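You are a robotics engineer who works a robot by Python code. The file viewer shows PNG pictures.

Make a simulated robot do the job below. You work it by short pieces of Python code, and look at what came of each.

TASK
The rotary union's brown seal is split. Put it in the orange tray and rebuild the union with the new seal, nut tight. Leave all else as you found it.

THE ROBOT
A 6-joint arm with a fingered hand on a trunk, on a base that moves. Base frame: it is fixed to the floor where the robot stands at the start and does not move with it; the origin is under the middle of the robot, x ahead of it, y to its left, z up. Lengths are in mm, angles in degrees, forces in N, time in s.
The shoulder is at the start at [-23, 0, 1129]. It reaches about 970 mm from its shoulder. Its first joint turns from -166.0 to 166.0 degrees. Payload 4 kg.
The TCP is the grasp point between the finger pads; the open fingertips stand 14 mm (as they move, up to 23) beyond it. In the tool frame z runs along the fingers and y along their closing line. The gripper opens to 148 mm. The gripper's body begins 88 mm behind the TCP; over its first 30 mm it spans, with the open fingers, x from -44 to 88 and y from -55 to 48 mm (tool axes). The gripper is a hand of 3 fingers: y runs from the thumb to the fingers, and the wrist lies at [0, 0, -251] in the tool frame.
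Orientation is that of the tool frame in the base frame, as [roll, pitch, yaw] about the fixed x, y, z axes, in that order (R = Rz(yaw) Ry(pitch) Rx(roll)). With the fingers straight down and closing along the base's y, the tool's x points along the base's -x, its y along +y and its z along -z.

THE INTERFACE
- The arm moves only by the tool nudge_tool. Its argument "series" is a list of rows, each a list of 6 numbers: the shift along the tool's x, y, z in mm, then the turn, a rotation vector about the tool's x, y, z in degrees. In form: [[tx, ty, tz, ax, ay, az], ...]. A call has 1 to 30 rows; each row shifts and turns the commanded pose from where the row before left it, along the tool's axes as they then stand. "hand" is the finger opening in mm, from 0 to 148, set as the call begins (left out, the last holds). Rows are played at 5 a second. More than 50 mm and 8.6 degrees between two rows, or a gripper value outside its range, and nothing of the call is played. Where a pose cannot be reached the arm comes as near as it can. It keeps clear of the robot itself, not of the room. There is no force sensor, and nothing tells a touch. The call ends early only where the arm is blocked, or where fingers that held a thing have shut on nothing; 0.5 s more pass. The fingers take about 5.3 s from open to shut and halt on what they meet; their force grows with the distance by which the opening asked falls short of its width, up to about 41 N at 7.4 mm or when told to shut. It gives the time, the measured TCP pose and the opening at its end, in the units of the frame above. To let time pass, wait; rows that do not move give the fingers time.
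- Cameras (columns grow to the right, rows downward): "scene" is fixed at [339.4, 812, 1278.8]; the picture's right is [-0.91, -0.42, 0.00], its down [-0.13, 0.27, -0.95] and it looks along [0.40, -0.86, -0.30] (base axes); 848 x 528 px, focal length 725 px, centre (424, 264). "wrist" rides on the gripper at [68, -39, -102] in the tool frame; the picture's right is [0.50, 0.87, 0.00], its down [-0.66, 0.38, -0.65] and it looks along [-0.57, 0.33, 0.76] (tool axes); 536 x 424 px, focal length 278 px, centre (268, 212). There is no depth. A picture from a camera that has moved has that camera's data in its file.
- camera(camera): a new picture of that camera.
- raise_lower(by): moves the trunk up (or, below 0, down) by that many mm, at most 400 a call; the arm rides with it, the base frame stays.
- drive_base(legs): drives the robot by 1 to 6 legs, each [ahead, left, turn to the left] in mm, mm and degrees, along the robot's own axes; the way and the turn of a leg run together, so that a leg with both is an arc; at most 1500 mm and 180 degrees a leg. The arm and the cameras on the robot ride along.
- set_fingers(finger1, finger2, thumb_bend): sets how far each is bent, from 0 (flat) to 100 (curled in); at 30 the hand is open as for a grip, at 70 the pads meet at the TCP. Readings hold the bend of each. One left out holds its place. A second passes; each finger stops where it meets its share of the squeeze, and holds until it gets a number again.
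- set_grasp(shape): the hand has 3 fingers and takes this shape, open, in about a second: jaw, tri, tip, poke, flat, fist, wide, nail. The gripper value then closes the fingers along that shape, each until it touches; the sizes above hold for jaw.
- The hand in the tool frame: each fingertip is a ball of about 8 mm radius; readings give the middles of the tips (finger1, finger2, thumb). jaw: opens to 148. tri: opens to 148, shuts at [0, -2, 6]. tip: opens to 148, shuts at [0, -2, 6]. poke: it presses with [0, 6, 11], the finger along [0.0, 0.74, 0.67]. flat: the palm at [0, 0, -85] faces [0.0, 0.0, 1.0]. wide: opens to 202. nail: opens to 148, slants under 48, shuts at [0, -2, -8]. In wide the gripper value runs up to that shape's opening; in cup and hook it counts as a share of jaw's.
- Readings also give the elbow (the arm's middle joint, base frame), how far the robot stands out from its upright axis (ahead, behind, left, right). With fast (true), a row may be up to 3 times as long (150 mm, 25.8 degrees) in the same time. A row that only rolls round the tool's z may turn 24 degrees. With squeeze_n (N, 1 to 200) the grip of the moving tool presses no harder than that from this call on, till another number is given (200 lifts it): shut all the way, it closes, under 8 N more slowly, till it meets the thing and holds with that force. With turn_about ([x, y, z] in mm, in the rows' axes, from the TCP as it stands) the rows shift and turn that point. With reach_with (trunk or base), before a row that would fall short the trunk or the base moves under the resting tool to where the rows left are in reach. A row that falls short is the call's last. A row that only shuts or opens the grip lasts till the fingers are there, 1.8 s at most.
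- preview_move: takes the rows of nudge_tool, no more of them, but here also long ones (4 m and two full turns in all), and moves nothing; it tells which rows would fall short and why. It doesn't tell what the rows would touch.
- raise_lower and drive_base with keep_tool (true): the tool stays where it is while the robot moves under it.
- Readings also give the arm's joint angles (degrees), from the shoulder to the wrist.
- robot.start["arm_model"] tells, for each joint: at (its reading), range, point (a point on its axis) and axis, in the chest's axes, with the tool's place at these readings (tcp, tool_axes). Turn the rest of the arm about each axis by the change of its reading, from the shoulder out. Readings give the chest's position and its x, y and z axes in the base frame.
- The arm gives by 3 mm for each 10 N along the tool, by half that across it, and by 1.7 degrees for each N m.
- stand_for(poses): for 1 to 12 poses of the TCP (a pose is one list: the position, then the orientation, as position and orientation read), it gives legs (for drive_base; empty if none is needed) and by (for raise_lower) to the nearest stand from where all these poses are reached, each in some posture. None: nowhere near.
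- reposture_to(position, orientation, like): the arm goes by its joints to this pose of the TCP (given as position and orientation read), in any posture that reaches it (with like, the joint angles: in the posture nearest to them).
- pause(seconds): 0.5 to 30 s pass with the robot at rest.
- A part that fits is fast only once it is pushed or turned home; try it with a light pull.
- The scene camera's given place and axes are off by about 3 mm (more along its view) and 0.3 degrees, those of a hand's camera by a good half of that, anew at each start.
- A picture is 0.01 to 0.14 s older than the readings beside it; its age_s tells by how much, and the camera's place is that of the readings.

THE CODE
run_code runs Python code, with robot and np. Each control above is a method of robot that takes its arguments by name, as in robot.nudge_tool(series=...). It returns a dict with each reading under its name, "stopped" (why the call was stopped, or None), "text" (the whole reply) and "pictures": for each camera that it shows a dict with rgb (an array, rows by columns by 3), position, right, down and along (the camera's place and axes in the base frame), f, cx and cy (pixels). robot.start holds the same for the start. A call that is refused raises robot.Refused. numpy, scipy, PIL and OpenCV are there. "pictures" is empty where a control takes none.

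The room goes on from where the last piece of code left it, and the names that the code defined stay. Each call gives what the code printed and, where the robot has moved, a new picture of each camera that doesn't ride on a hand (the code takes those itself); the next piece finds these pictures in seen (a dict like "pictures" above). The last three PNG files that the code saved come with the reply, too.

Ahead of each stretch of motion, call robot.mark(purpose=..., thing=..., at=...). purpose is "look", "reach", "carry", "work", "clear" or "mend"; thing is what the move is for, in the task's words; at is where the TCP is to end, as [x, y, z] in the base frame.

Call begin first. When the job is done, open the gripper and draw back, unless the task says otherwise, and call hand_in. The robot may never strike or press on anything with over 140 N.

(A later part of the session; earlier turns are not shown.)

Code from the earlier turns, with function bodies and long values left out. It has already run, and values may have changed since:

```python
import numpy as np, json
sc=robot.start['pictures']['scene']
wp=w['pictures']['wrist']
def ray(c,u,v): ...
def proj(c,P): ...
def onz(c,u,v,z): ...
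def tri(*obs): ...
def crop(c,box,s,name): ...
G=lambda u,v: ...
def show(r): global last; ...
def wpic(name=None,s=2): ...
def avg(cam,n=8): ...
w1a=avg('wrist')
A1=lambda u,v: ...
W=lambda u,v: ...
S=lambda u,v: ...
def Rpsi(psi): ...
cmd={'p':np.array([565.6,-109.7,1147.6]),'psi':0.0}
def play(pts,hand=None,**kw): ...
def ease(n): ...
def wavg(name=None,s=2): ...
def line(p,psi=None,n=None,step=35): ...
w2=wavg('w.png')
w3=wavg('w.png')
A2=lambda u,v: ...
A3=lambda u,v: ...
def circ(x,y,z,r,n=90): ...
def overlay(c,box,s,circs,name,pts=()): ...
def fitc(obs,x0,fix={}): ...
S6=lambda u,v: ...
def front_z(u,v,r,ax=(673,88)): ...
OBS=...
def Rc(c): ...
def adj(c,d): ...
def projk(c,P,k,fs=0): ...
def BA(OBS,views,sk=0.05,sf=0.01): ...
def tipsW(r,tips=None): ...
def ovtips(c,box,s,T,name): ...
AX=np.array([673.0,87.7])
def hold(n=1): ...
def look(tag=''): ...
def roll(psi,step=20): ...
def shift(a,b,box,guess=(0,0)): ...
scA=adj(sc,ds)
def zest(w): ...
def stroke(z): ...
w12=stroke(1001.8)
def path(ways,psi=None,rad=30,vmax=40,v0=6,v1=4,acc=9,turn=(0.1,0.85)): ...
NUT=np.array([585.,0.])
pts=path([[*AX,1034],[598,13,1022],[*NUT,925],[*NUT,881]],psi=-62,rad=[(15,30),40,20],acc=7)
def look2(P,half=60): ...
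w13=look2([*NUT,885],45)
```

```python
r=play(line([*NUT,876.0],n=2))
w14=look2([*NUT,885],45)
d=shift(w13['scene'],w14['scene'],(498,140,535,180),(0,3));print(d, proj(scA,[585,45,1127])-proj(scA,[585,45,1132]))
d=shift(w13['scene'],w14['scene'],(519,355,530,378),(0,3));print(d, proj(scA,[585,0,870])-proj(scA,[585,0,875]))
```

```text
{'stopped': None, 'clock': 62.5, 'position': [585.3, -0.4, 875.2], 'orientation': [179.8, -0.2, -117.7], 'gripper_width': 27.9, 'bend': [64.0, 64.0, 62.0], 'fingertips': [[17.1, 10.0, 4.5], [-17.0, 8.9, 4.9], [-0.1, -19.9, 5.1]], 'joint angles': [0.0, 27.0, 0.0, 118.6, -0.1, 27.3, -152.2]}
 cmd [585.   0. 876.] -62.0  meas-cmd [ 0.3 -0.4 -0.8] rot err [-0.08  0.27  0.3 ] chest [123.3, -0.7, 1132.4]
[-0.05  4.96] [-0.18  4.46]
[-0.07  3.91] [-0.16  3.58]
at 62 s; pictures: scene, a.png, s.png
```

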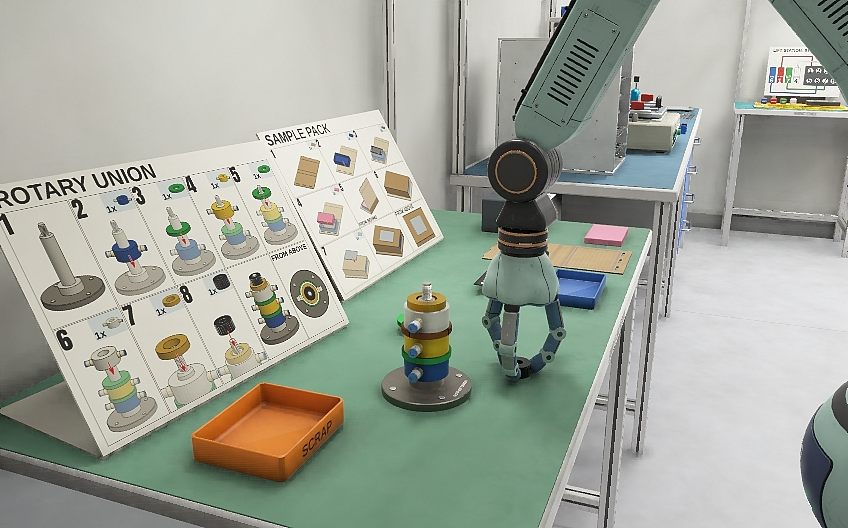

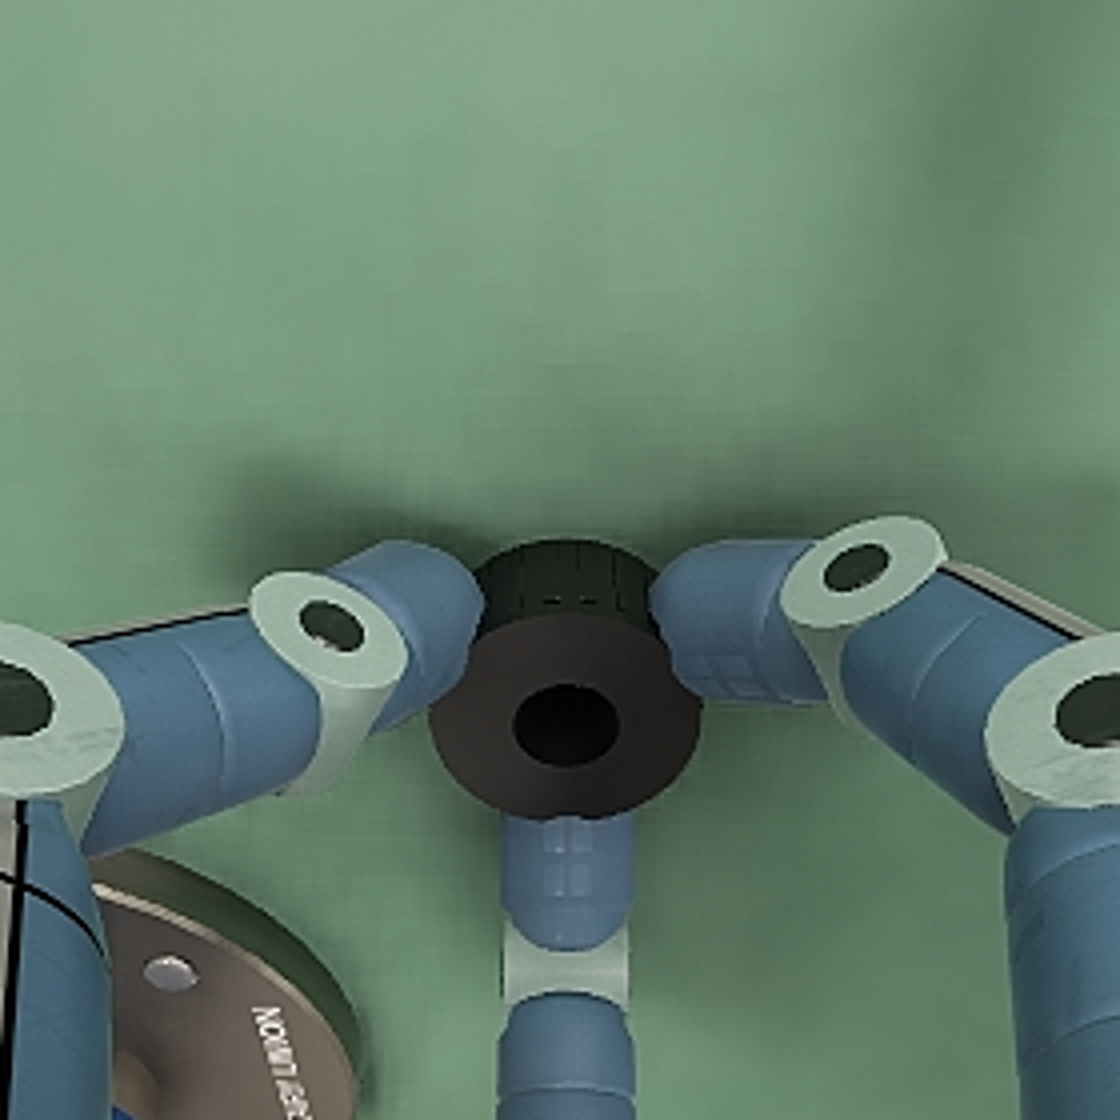

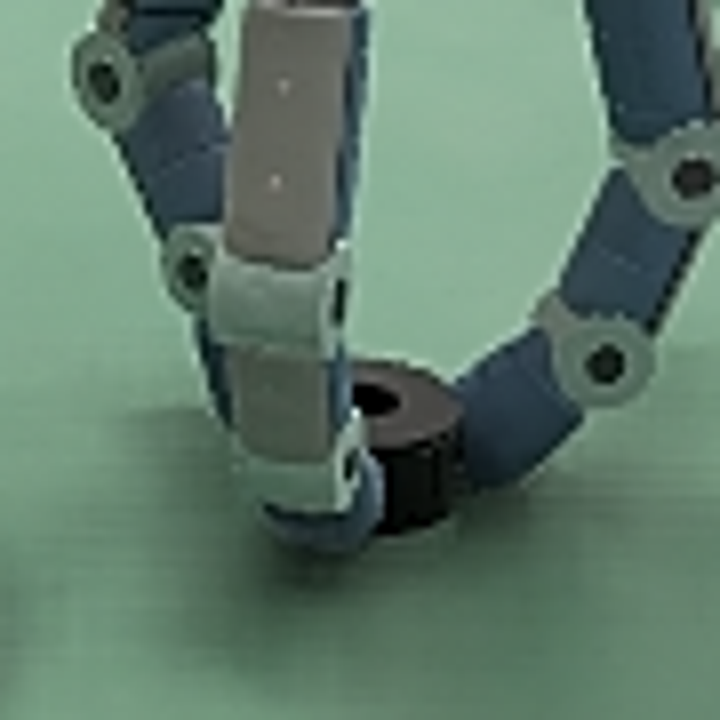

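```python
L2=lambda w,u,v:(w,130+u/4,20+v/4)
L1=lambda w,u,v:(w,150+u/4,20+v/4)
u0,v0=proj(scA,[*NUT,885]).astype(int)-45
OBS['FR']+=[L2(w13,180,945),L2(w14,171,973),L1(w12,684,257)]
OBS['BR']+=[L1(w12,407,98)]
OBS['BL']+=[L1(w12,289,389)]
OBS['nut']=[L2(w14,567,726),(sc,u0+368/8,v0+401/8)]
dw,ds,k=BA(OBS,[wp,w1a,w2,w3,w12,w13,w14],1e-5,1e-5)
scA=adj(sc,ds)
def ad(o): return (adj(o[0],ds if o[0]['f']>400 else dw),o[1],o[2])
bt=fitc([ad(o) for o in [A2(488,62),A2(64,520),A2(909,520),A2(203,850),A2(775,850),A3(486,121),A3(119,510),A3(853,510),A3(220,768),A3(750,772),L2(w14,110,888),L2(w14,240,938),L2(w14,330,1010),S6(400,1107),S6(130,985),S6(670,985)]],[673,88,870,55]);print('base top',bt)
for o in [L2(w14,160,853),L2(w14,240,888),L2(w14,300,935),S6(400,1146),A3(486,106)]:
    print(fitc([ad(o)],[673,88,862,53],fix={'x':bt[0][0],'y':bt[0][1],'r':bt[0][3]}))
print('nut bottom',fitc([ad(L2(w14,567,540)),ad((sc,u0+400/8,v0+534/8)),ad((sc,u0+440/8,v0+524/8)),ad(L2(w14,500,560)),ad(L2(w14,632,560))],[585,0,862,15],fix={'r':15.7}))
print('nut top',fitc([ad(o) for o in [A2(488,808),A2(305,975),A2(672,975),A2(488,1161),A3(486,862),A3(311,1005),A3(662,1005),A3(486,1162)]],[673,88,997,16]))
```

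```text
cost 52.14012681502412 46 dw [-0.85 -1.66 -4.43 -0.06 -0.27  0.17] ds [ 1.56  1.58  1.79 -0.27 -0.1  -0.03] k [0.0, 0.0, -0.0, 0.0]
[[-0.16 -0.21  0.07  0.02 -0.01  0.01]
 [ 0.33  0.04  0.13 -0.    0.02  0.02]
 [-0.11  0.07 -0.2  -0.03  0.01 -0.01]
 [-0.26  0.09  0.08 -0.02 -0.01 -0.03]
 [-0.29 -0.44 -0.21  0.02 -0.02  0.01]
 [-0.13 -0.19 -0.01  0.01 -0.    0.  ]
 [ 0.41  0.22 -0.35 -0.01  0.   -0.  ]]
stud [673.16  88.44 998.7 ]
FR [643.97  55.44 871.77]
FL [640.49 117.14 871.98]
BL [702.31 120.66 871.72]
BR [705.46  58.67 872.44]
peg [763.1  -76.56 883.43]
tFR [725.35 197.71 890.93]
tFL [717.06 321.53 889.23]
tBL [820.86 327.76 890.73]
tBR [829.21 203.69 889.36]
gBR [865.69 -49.14 862.43]
nut [585.53  -0.06 877.89]
base top (array([673.23,  87.56, 869.42,  54.16]), 0.857055497115146)
(array([673.23,  87.56, 860.11,  54.16]), 4.263256414560601e-14)
(array([673.23,  87.56, 859.41,  54.16]), 1.4210854715202004e-14)
(array([673.23,  87.56, 859.86,  54.16]), 1.043076736095827e-11)
(array([673.23,  87.56, 862.02,  54.16]), 4.2517456222412875e-10)
(array([673.23,  87.56, 862.84,  54.16]), 2.1316282072803006e-14)
nut bottom (array([585.71,   0.05, 862.01,  15.7 ]), 0.26882349311495213)
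nut top (array([673.19,  88.17, 995.64,  15.96]), 0.09332490227447664)
at 62 s; pictures: none, as the robot has not moved
```

```python
r=play(line([*NUT,873.8],n=1))
w15=look2([*NUT,885],45)
d=shift(w14['scene'],w15['scene'],(498,145,535,185),(0,1));print(d/4.46*5)
d=shift(w14['scene'],w15['scene'],(519,359,530,380),(0,1));print(d/3.58*5)
```

```text
{'stopped': None, 'clock': 62.8, 'position': [585.3, -0.4, 875.0], 'orientation': [179.8, -0.1, -117.7], 'gripper_width': 27.9, 'bend': [64.0, 64.0, 62.0], 'fingertips': [[17.1, 10.0, 4.5], [-17.0, 8.9, 4.9], [-0.1, -19.9, 5.1]], 'joint angles': [0.0, 27.0, 0.0, 118.6, -0.1, 27.2, -152.3]}
 cmd [585.    0.  873.8] -62.0  meas-cmd [ 0.3 -0.4  1.2] rot err [0.01 0.22 0.3 ] chest [123.2, -0.7, 1132.4]
[-0.08  0.67]
[-0.08  0.53]
at 63 s; pictures: scene, a.png, s.png
```

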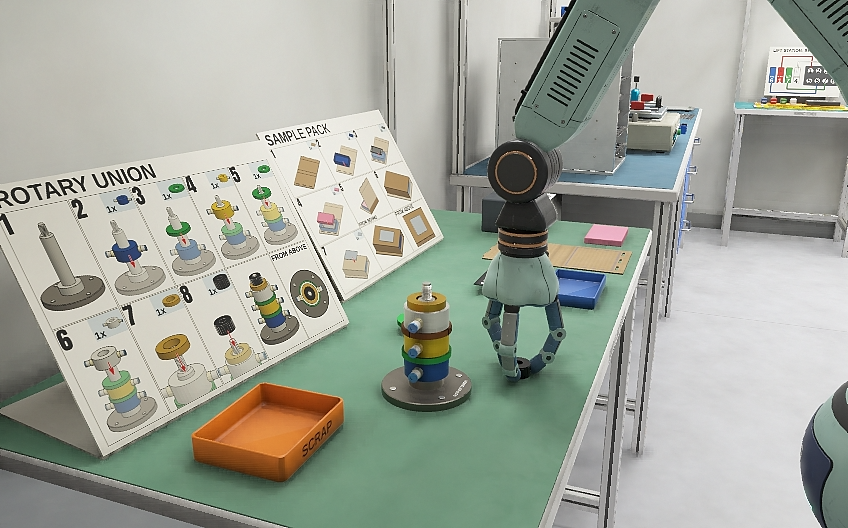

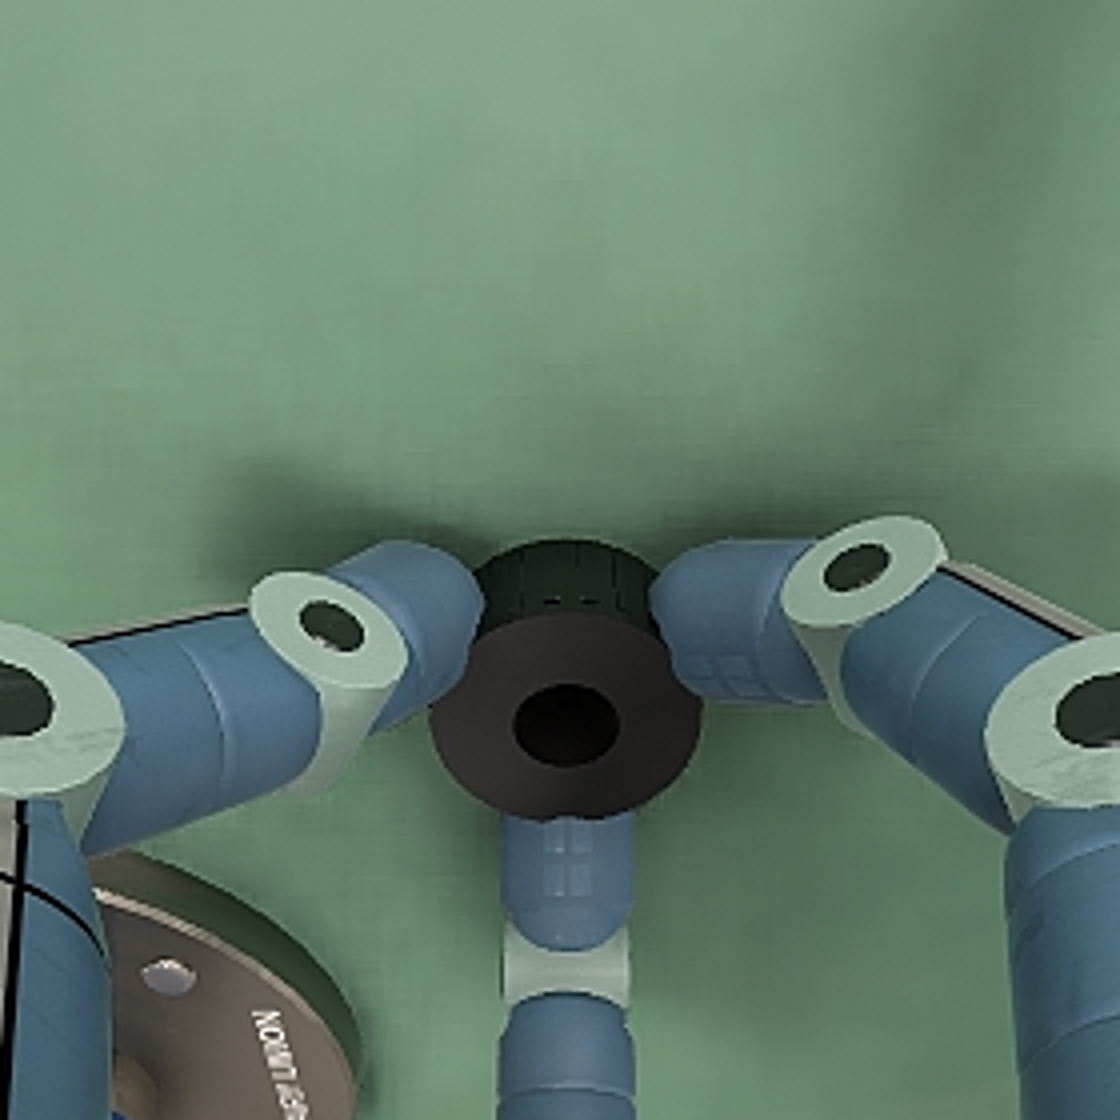

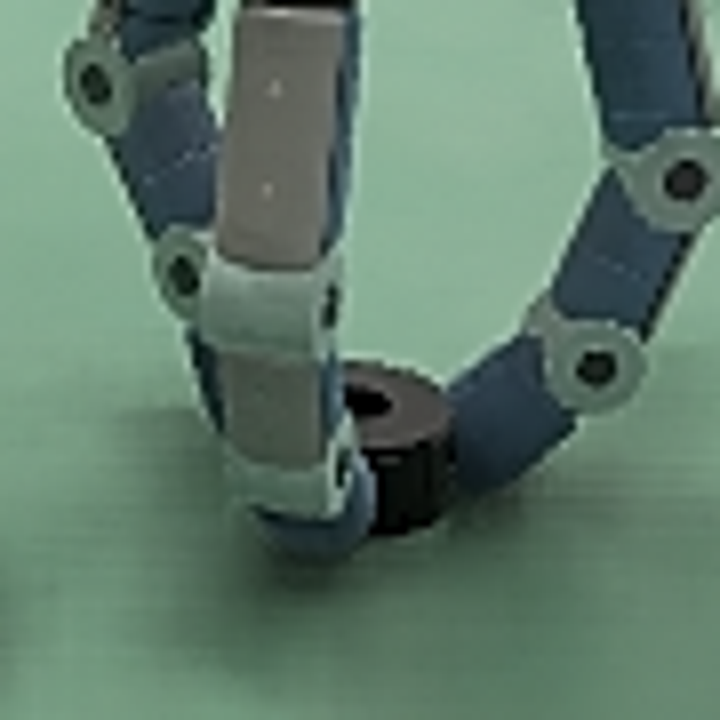

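```python
PR=-33.2
robot.mark(purpose='clear',thing='nut of the rotary union',at=[585,0,877])
r=play([np.r_[NUT,875.6,-62],np.r_[NUT,876.8,-62]],hand=44)
robot.mark(purpose='reach',thing='white ring with its brass washer',at=[673,87.8,969])
pts=path([[*NUT,930],[598,13,1032],[673,87.8,1040],[673,87.8,1005]],psi=PR,rad=[20,40,(25,20)],acc=8,v1=6)
print(np.array(pts))
r=play(pts,hand=72)
w16=look()
```

```text
{'stopped': None, 'clock': 63.6, 'position': [586.9, -0.7, 876.0], 'orientation': [179.8, -0.2, -117.7], 'gripper_width': 42.4, 'bend': [60.0, 60.0, 58.0], 'fingertips': [[22.7, 12.9, 4.8], [-23.3, 13.4, 6.6], [0.6, -28.3, 5.1]], 'joint angles': [-0.1, 26.8, 0.0, 118.7, -0.1, 27.3, -152.1]}
 cmd [585.    0.  876.8] -62.0  meas-cmd [ 1.9 -0.7 -0.8] rot err [-0.08  0.27  0.3 ] chest [123.4, -0.7, 1132.3]
[[ 585.      0.    886.62  -62.  ]
 [ 585.      0.    904.12  -62.  ]
 [ 585.59    0.59  929.3   -57.86]
 [ 589.05    4.05  961.8   -53.63]
 [ 594.16    9.16  999.8   -49.4 ]
 [ 608.74   23.71 1027.97  -45.17]
 [ 629.97   44.88 1035.41  -40.94]
 [ 648.74   63.61 1037.41  -36.71]
 [ 664.22   79.05 1037.31  -33.2 ]
 [ 672.55   87.35 1025.84  -33.2 ]
 [ 673.     87.8  1013.13  -33.2 ]
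 [ 673.     87.8  1005.    -33.2 ]]
{'stopped': None, 'clock': 66.4, 'position': [673.0, 87.7, 1004.2], 'orientation': [-180.0, 0.1, -146.4], 'gripper_width': 72.0, 'bend': [51.0, 51.0, 50.0], 'fingertips': [[37.6, 22.4, 6.3], [-38.6, 21.8, 5.1], [0.1, -44.2, 5.9]], 'joint angles': [-10.1, 23.8, 0.0, 95.3, -1.6, 53.6, -112.7]}
 cmd [ 673.    87.8 1005. ] -33.2  meas-cmd [ 0.  -0.1 -0.8] rot err [ 0.06 -0.08  0.4 ] chest [123.5, -0.6, 1132.4]
at 66 s; pictures: scene, a.png, s.png
```

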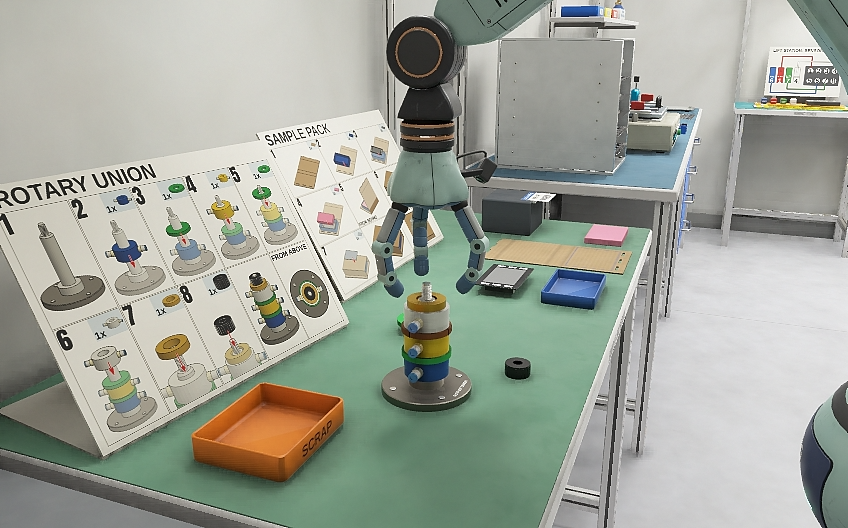

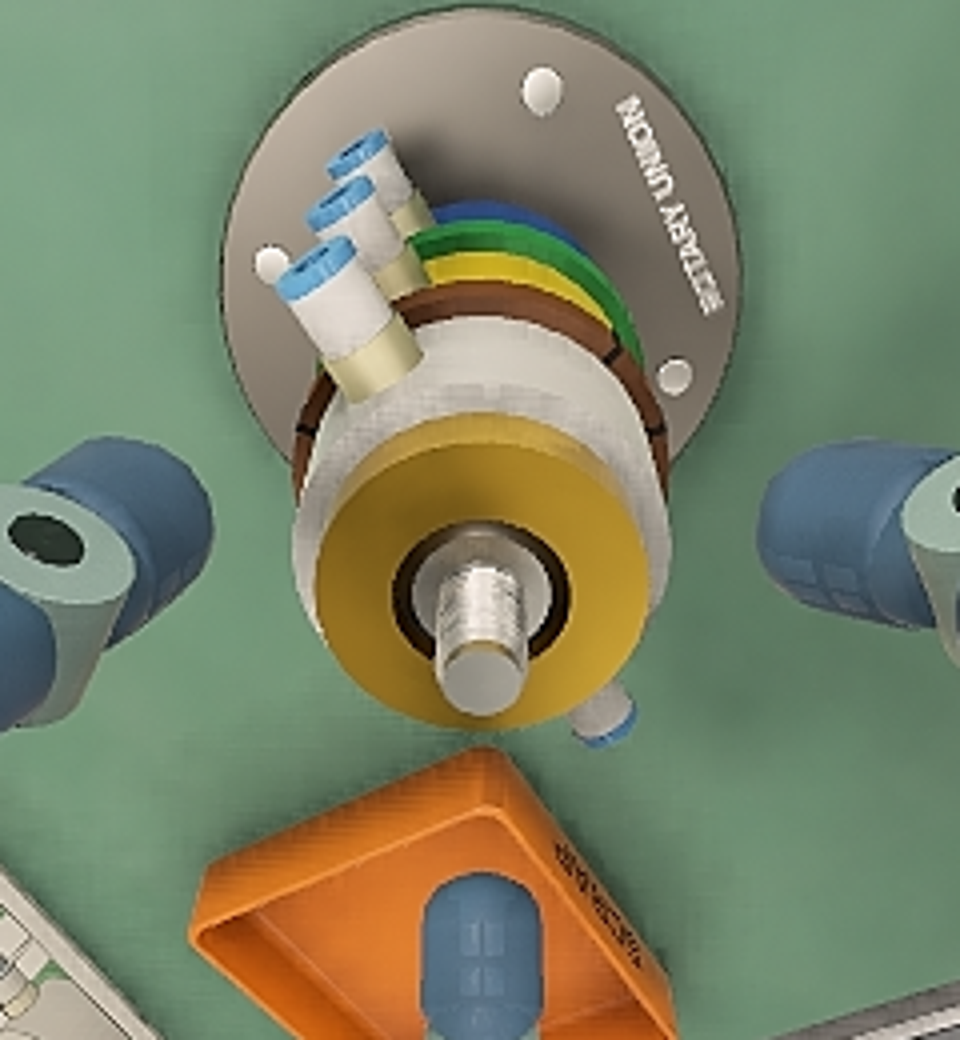

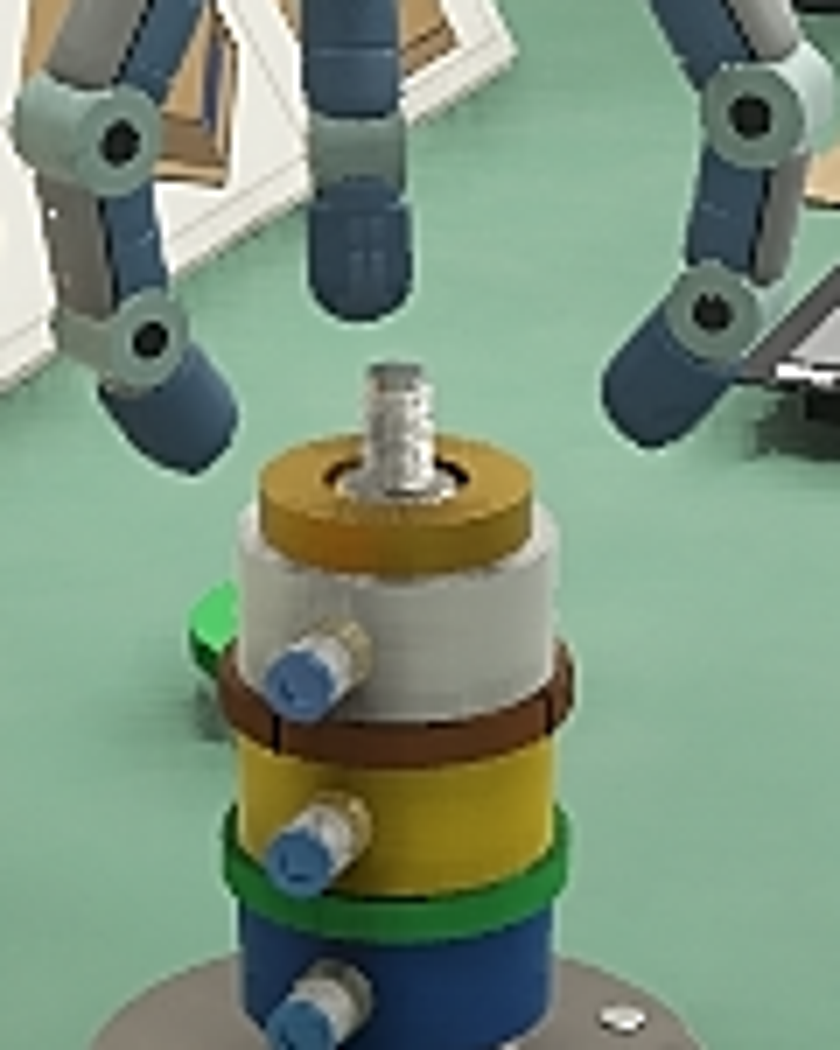

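```python
AX=np.array([673.0,87.9])
r=play(line([*AX,967.5],n=4))
r=play(hold(1),hand=0,squeeze_n=20)
w17=look2([*AX,965],55)
```

```text
{'stopped': None, 'clock': 67.5, 'position': [672.7, 86.7, 968.7], 'orientation': [-180.0, 0.1, -146.4], 'gripper_width': 72.0, 'bend': [51.0, 51.0, 50.0], 'fingertips': [[37.6, 22.4, 6.3], [-38.6, 21.8, 5.1], [0.1, -44.2, 5.9]], 'joint angles': [-10.0, 26.8, 0.0, 97.2, -1.7, 48.8, -112.6]}
 cmd [673.   87.9 967.5] -33.2  meas-cmd [-0.3 -1.2  1.2] rot err [ 0.06 -0.08  0.4 ] chest [123.4, -0.7, 1132.4]
{'stopped': None, 'clock': 69.3, 'position': [672.8, 86.8, 968.3], 'orientation': [-180.0, 0.2, -146.4], 'gripper_width': 49.6, 'bend': [58.0, 57.0, 57.0], 'fingertips': [[27.0, 15.1, 5.2], [-27.7, 16.7, 5.3], [0.6, -31.0, 5.3]], 'joint angles': [-10.0, 26.8, 0.0, 97.2, -1.7, 48.7, -112.6]}
 cmd [673.   87.9 967.5] -33.2  meas-cmd [-0.2 -1.1  0.8] rot err [ 0.11 -0.17  0.4 ] chest [123.4, -0.7, 1132.3]
at 69 s; pictures: scene, a.png, s.png
```

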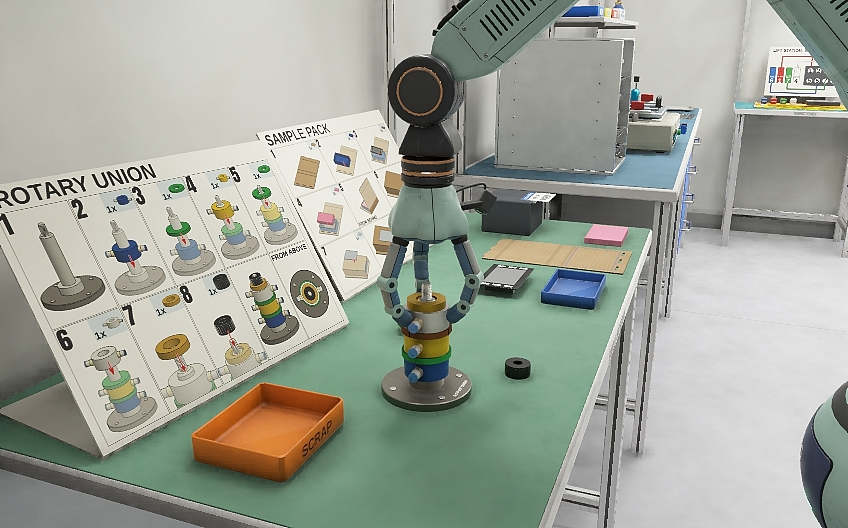

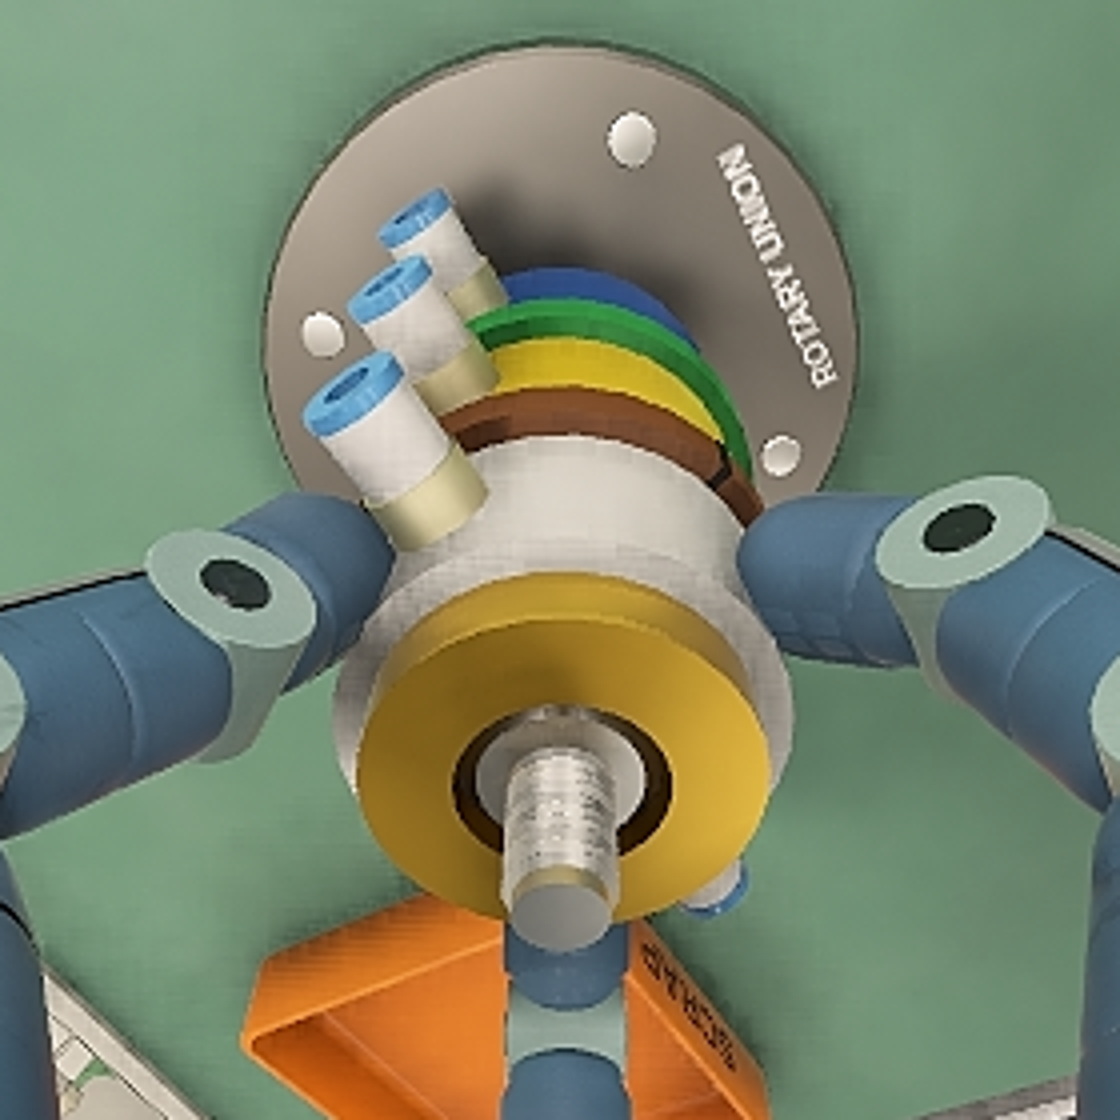

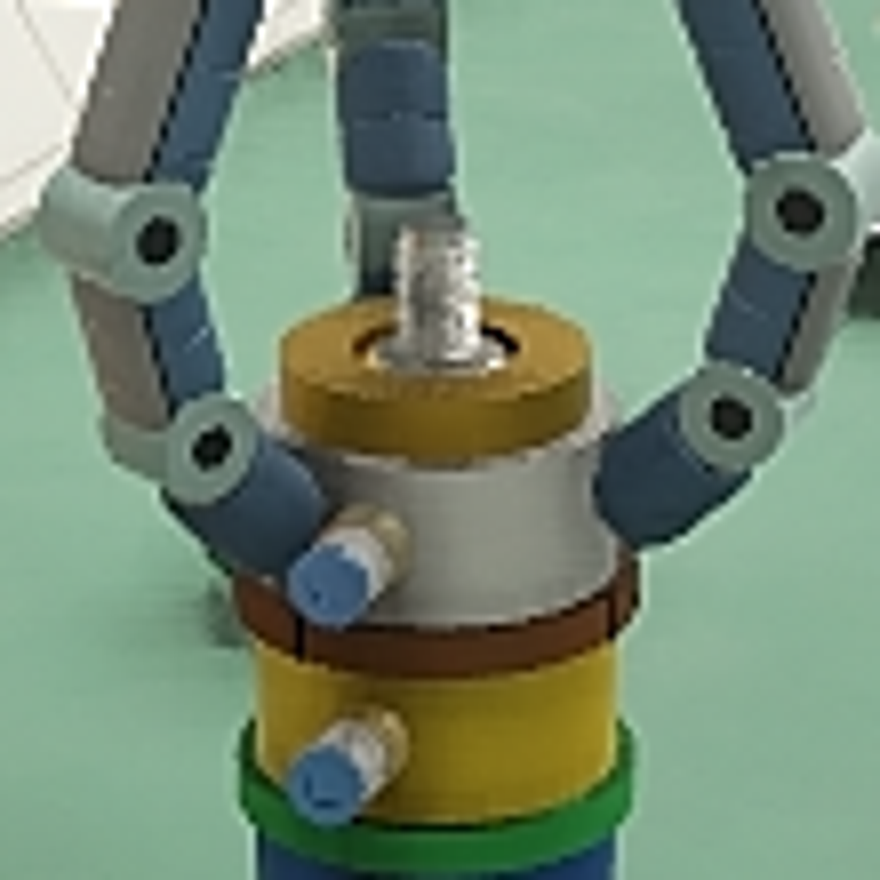

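```python
RING=np.array([640.,-88.])
robot.mark(purpose='carry',thing='white ring with its brass washer',at=[640,-88,880])
r=play(line([*AX,1025],n=7))
w18=look2([*AX,995],55)
```

```text
{'stopped': None, 'clock': 71.0, 'position': [672.5, 90.1, 1025.7], 'orientation': [-179.9, 0.2, -146.4], 'gripper_width': 49.0, 'bend': [58.0, 57.0, 57.0], 'fingertips': [[25.3, 16.2, 5.8], [-29.0, 15.9, 6.2], [0.6, -31.0, 5.3]], 'joint angles': [-10.2, 22.3, 0.0, 94.1, -1.6, 56.2, -112.6]}
 cmd [ 673.    87.9 1025. ] -33.2  meas-cmd [-0.5  2.2  0.7] rot err [ 0.03 -0.22  0.4 ] chest [123.4, -0.7, 1132.4]
at 71 s; pictures: scene, a.png, s.png
```

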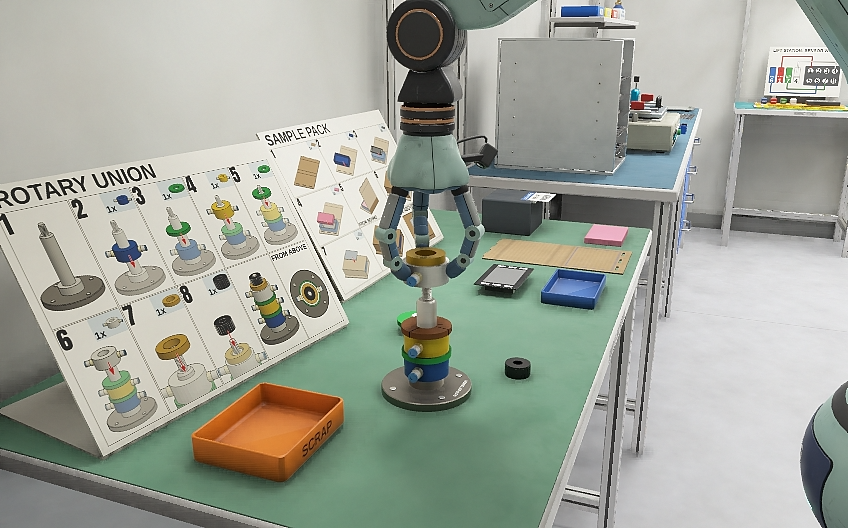

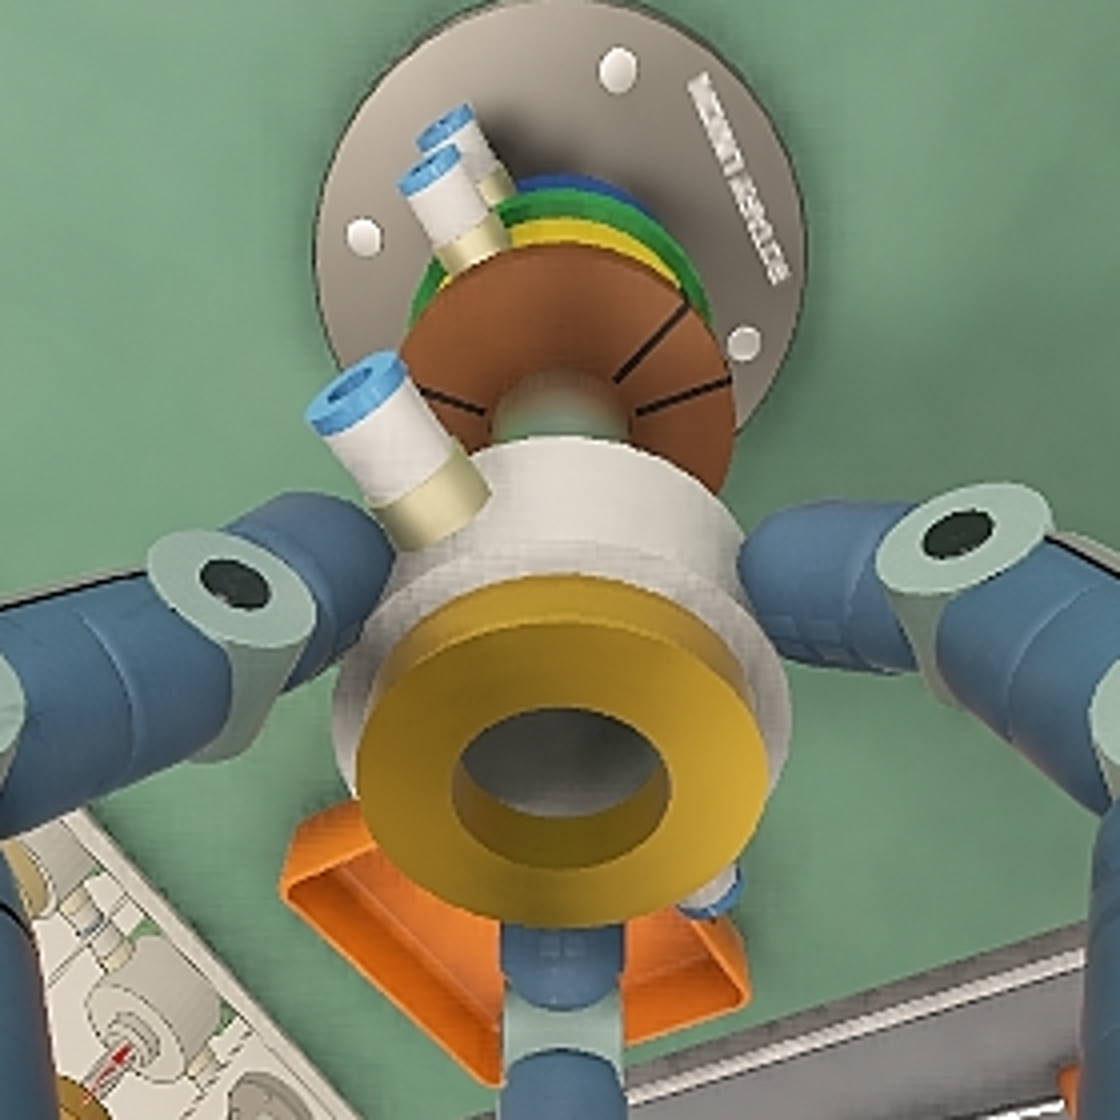

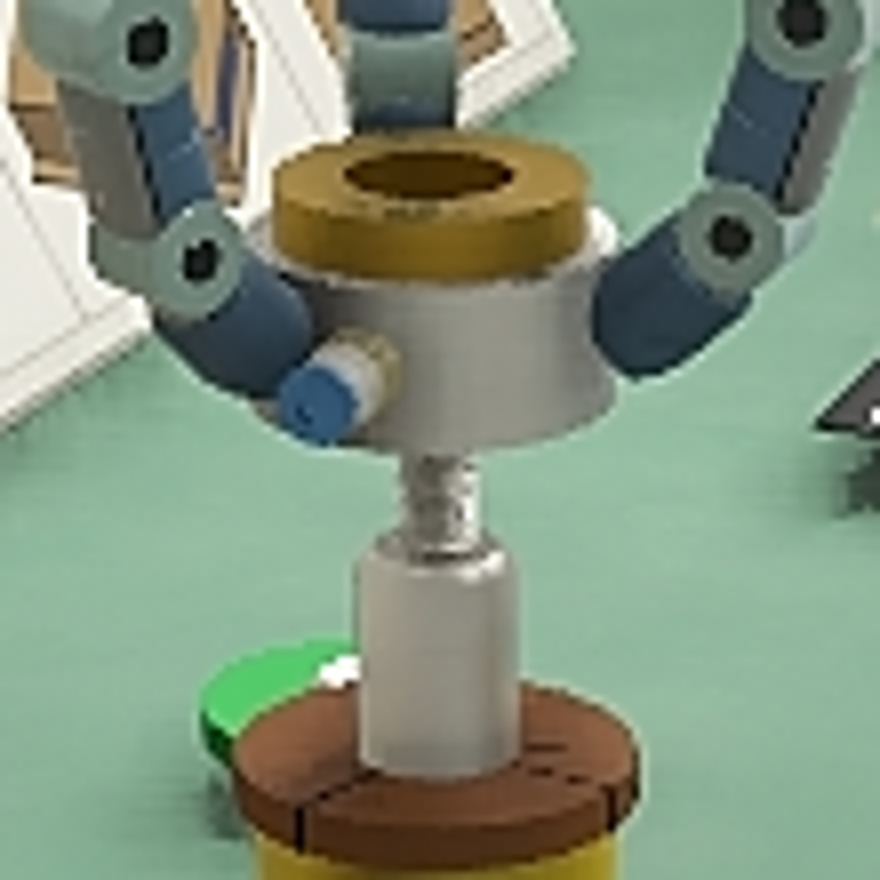

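```python
pts=path([[*AX,1036],[645,-62,1028],[*RING,935],[*RING,880.0]],rad=[(9,25),60,25],acc=6,vmax=35,v0=4,v1=2)
print(np.array(pts))
r=play(pts)
w19=look2([*RING,880],55)
```

```text
[[ 672.68   86.16 1031.05  -33.2 ]
 [ 670.63   75.2  1034.61  -33.2 ]
 [ 667.47   58.27 1034.42  -33.2 ]
 [ 663.32   36.1  1033.24  -33.2 ]
 [ 658.2     8.69 1031.77  -33.2 ]
 [ 652.28  -23.04 1028.52  -33.2 ]
 [ 646.86  -51.92 1016.14  -33.2 ]
 [ 643.42  -70.16  994.22  -33.2 ]
 [ 641.87  -78.27  969.81  -33.2 ]
 [ 640.77  -84.    947.98  -33.2 ]
 [ 640.19  -87.03  928.84  -33.2 ]
 [ 640.    -87.98  912.69  -33.2 ]
 [ 640.    -88.    899.71  -33.2 ]
 [ 640.    -88.    889.93  -33.2 ]
 [ 640.    -88.    883.36  -33.2 ]
 [ 640.    -88.    880.    -33.2 ]]
{'stopped': None, 'clock': 74.4, 'position': [640.9, -88.0, 881.6], 'orientation': [-180.0, 0.2, -146.4], 'gripper_width': 48.9, 'bend': [58.0, 56.0, 57.0], 'fingertips': [[25.3, 16.2, 5.8], [-30.1, 15.7, 6.4], [0.6, -31.0, 5.3]], 'joint angles': [10.3, 32.1, 0.0, 105.9, 2.4, 34.7, -135.8]}
 cmd [640. -88. 880.] -33.2  meas-cmd [0.9 0.  1.6] rot err [ 0.11 -0.17  0.4 ] chest [123.3, -0.8, 1132.4]
at 74 s; pictures: scene, a.png, s.png
```

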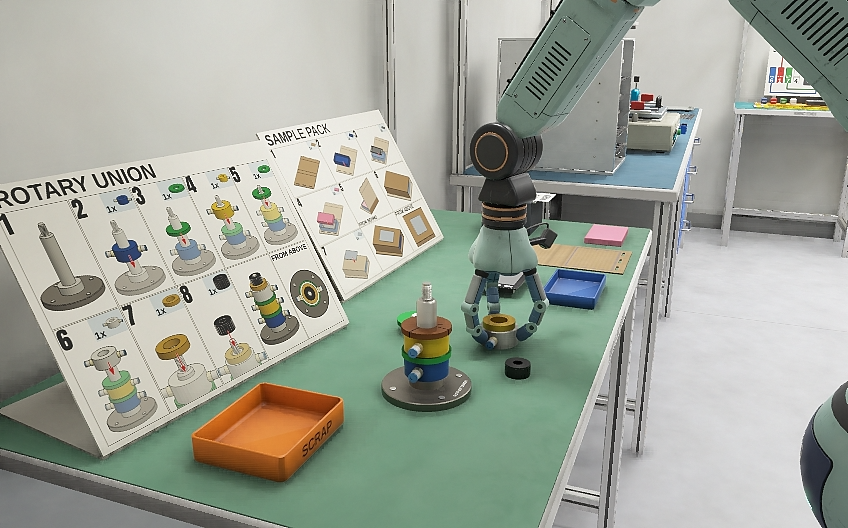

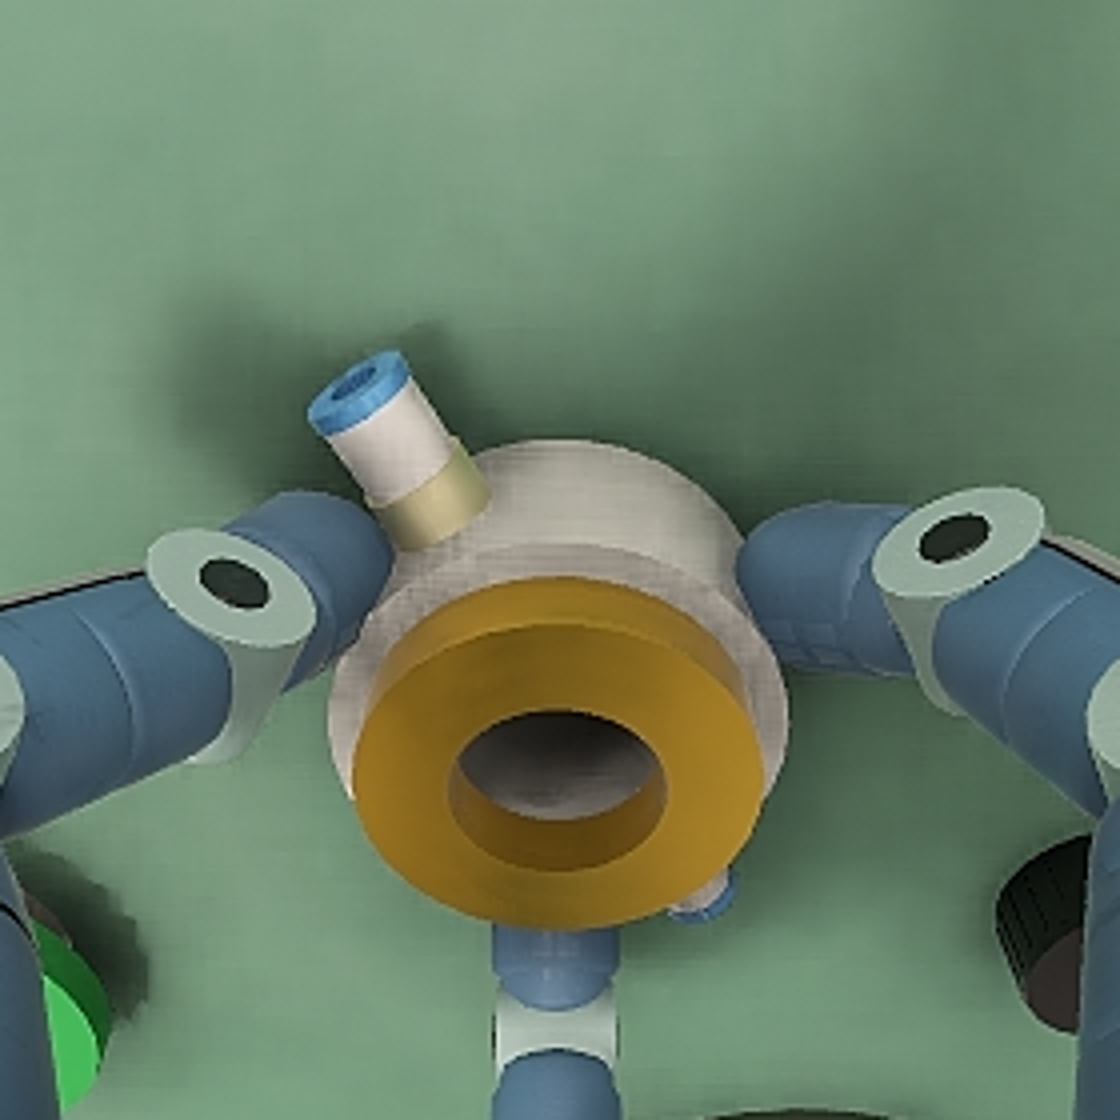

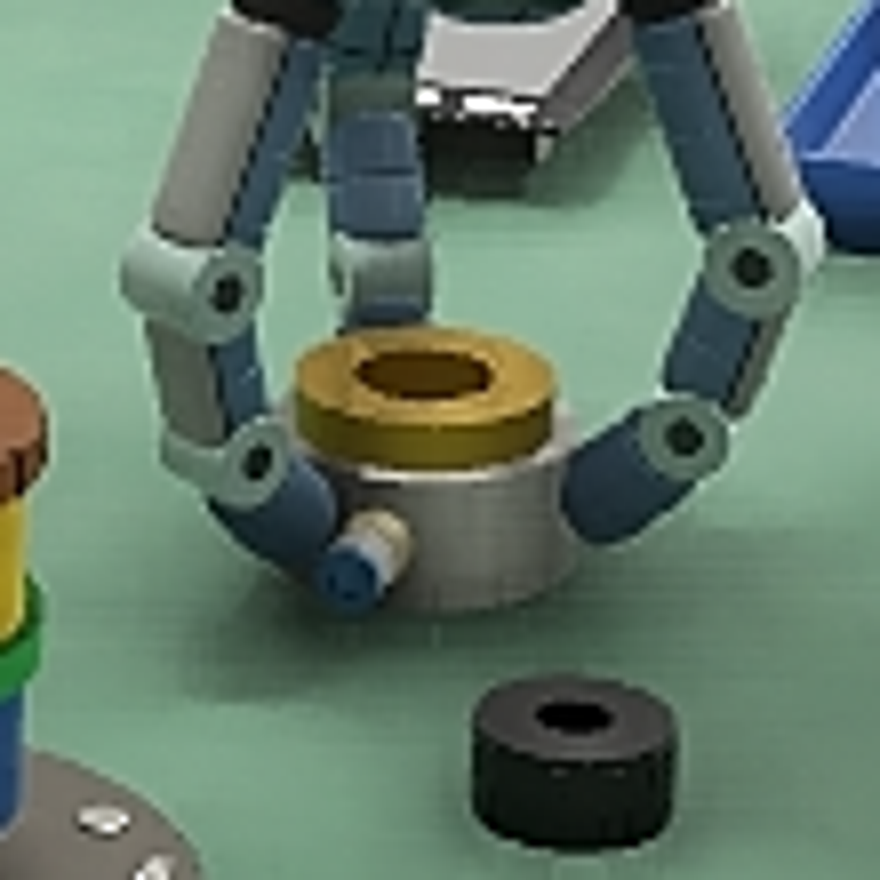

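```python
def SC(P,half,u,v):
    a,b=proj(scA,P).astype(int)-half;return (scA,a+u/8,b+v/8)
def fz(o,ax,r):
    p,d=ray(*o);dist=np.linalg.norm(np.array(ax)-p[:2])-r
    return round(p[2]+d[2]*dist/np.linalg.norm(d[:2]),2)
print('ring bottom',fz(SC([*RING,880],55,425,612),RING,26),'washer top',fz(SC([*RING,880],55,425,375),RING,0))
print('nut bottom',fz(SC([*RING,880],55,572,851),NUT,16),'nut top',fz(SC([*RING,880],55,574,717),NUT,0))
print('seal top',fz(SC([*AX,995],55,436,826),AX,29),'bot',fz(SC([*AX,995],55,436,870),AX,29),'shaft top',fz(SC([*AX,995],55,438,548),AX,0))
print('w18 ring bottom',fz(SC([*AX,995],55,430,456),AX,26)-1025,'washer top',fz(SC([*AX,995],55,430,175),AX,0)-1025)
print('w17 ring bottom',fz(SC([*AX,965],55,436,630),AX,26),'washer top',fz(SC([*AX,965],55,436,349),AX,0))
print('seal top wrist',fitc([ad(L2(w18,*p)) for p in [(565,243),(400,355),(735,410),(722,490),(690,303),(450,287)]],[673,88,947,29],fix={'z':947.4}))
print('washer w19',fitc([ad(L2(w19,*p)) for p in [(560,624),(352,780),(764,780),(556,931)]],[640,-88,893,22],fix={'r':22.5}))
print('washer w17',fitc([ad(L2(w17,*p)) for p in [(563,618),(357,775),(770,775),(500,918),(630,918)]],[673,88,980,22],fix={'r':22.5}))
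```

```text
ring bottom 860.24 washer top 893.58
nut bottom 861.69 nut top 877.17
seal top 946.92 bot 940.07 shaft top 978.52
w18 ring bottom -22.92999999999995 washer top 10.539999999999964
w17 ring bottom 946.25 washer top 979.61
seal top wrist (array([673.23,  87.85, 947.4 ,  29.94]), 0.40677633220841314)
washer w19 (array([641.73, -88.11, 896.13,  22.5 ]), 0.021691068606669108)
washer w17 (array([673.03,  87.72, 981.13,  22.5 ]), 0.06822155945631839)
at 74 s; pictures: none, as the robot has not moved
```

```python
robot.mark(purpose='clear',thing='white ring with its brass washer',at=[640,-88,880])
r=play(hold(1),hand=76)
w20=wavg()
robot.mark(purpose='reach',thing='brown seal',at=[673,87.9,949])
pts=path([[*RING,945],[645,-62,1030],[*AX,1040],[*AX,949.0]],rad=[20,60,(30,25)],acc=8,v1=4)
r=play(pts)
w21=look2([*AX,955],55)
crop(w20,(130,20,410,300),3,'t.png')
```

```text
{'stopped': None, 'clock': 75.6, 'position': [640.8, -87.6, 880.8], 'orientation': [-180.0, 0.1, -146.4], 'gripper_width': 76.2, 'bend': [50.0, 49.0, 49.0], 'fingertips': [[40.7, 23.7, 5.1], [-39.6, 22.9, 6.4], [-0.4, -46.8, 5.8]], 'joint angles': [10.3, 32.2, 0.0, 105.9, 2.3, 34.6, -135.8]}
 cmd [640. -88. 880.] -33.2  meas-cmd [0.8 0.4 0.8] rot err [ 0.06 -0.08  0.4 ] chest [123.4, -0.7, 1132.4]
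{'stopped': None, 'clock': 79.0, 'position': [673.8, 89.6, 949.1], 'orientation': [-180.0, 0.1, -146.4], 'gripper_width': 76.2, 'bend': [50.0, 49.0, 49.0], 'fingertips': [[40.7, 23.7, 5.1], [-39.6, 22.9, 6.4], [-0.4, -46.8, 5.8]], 'joint angles': [-9.9, 28.6, 0.0, 97.8, -1.8, 46.4, -112.6]}
 cmd [673.   87.9 949. ] -33.2  meas-cmd [0.8 1.7 0.1] rot err [ 0.06 -0.08  0.4 ] chest [123.4, -0.7, 1132.4]
at 79 s; pictures: scene, a.png, s.png, t.png
```

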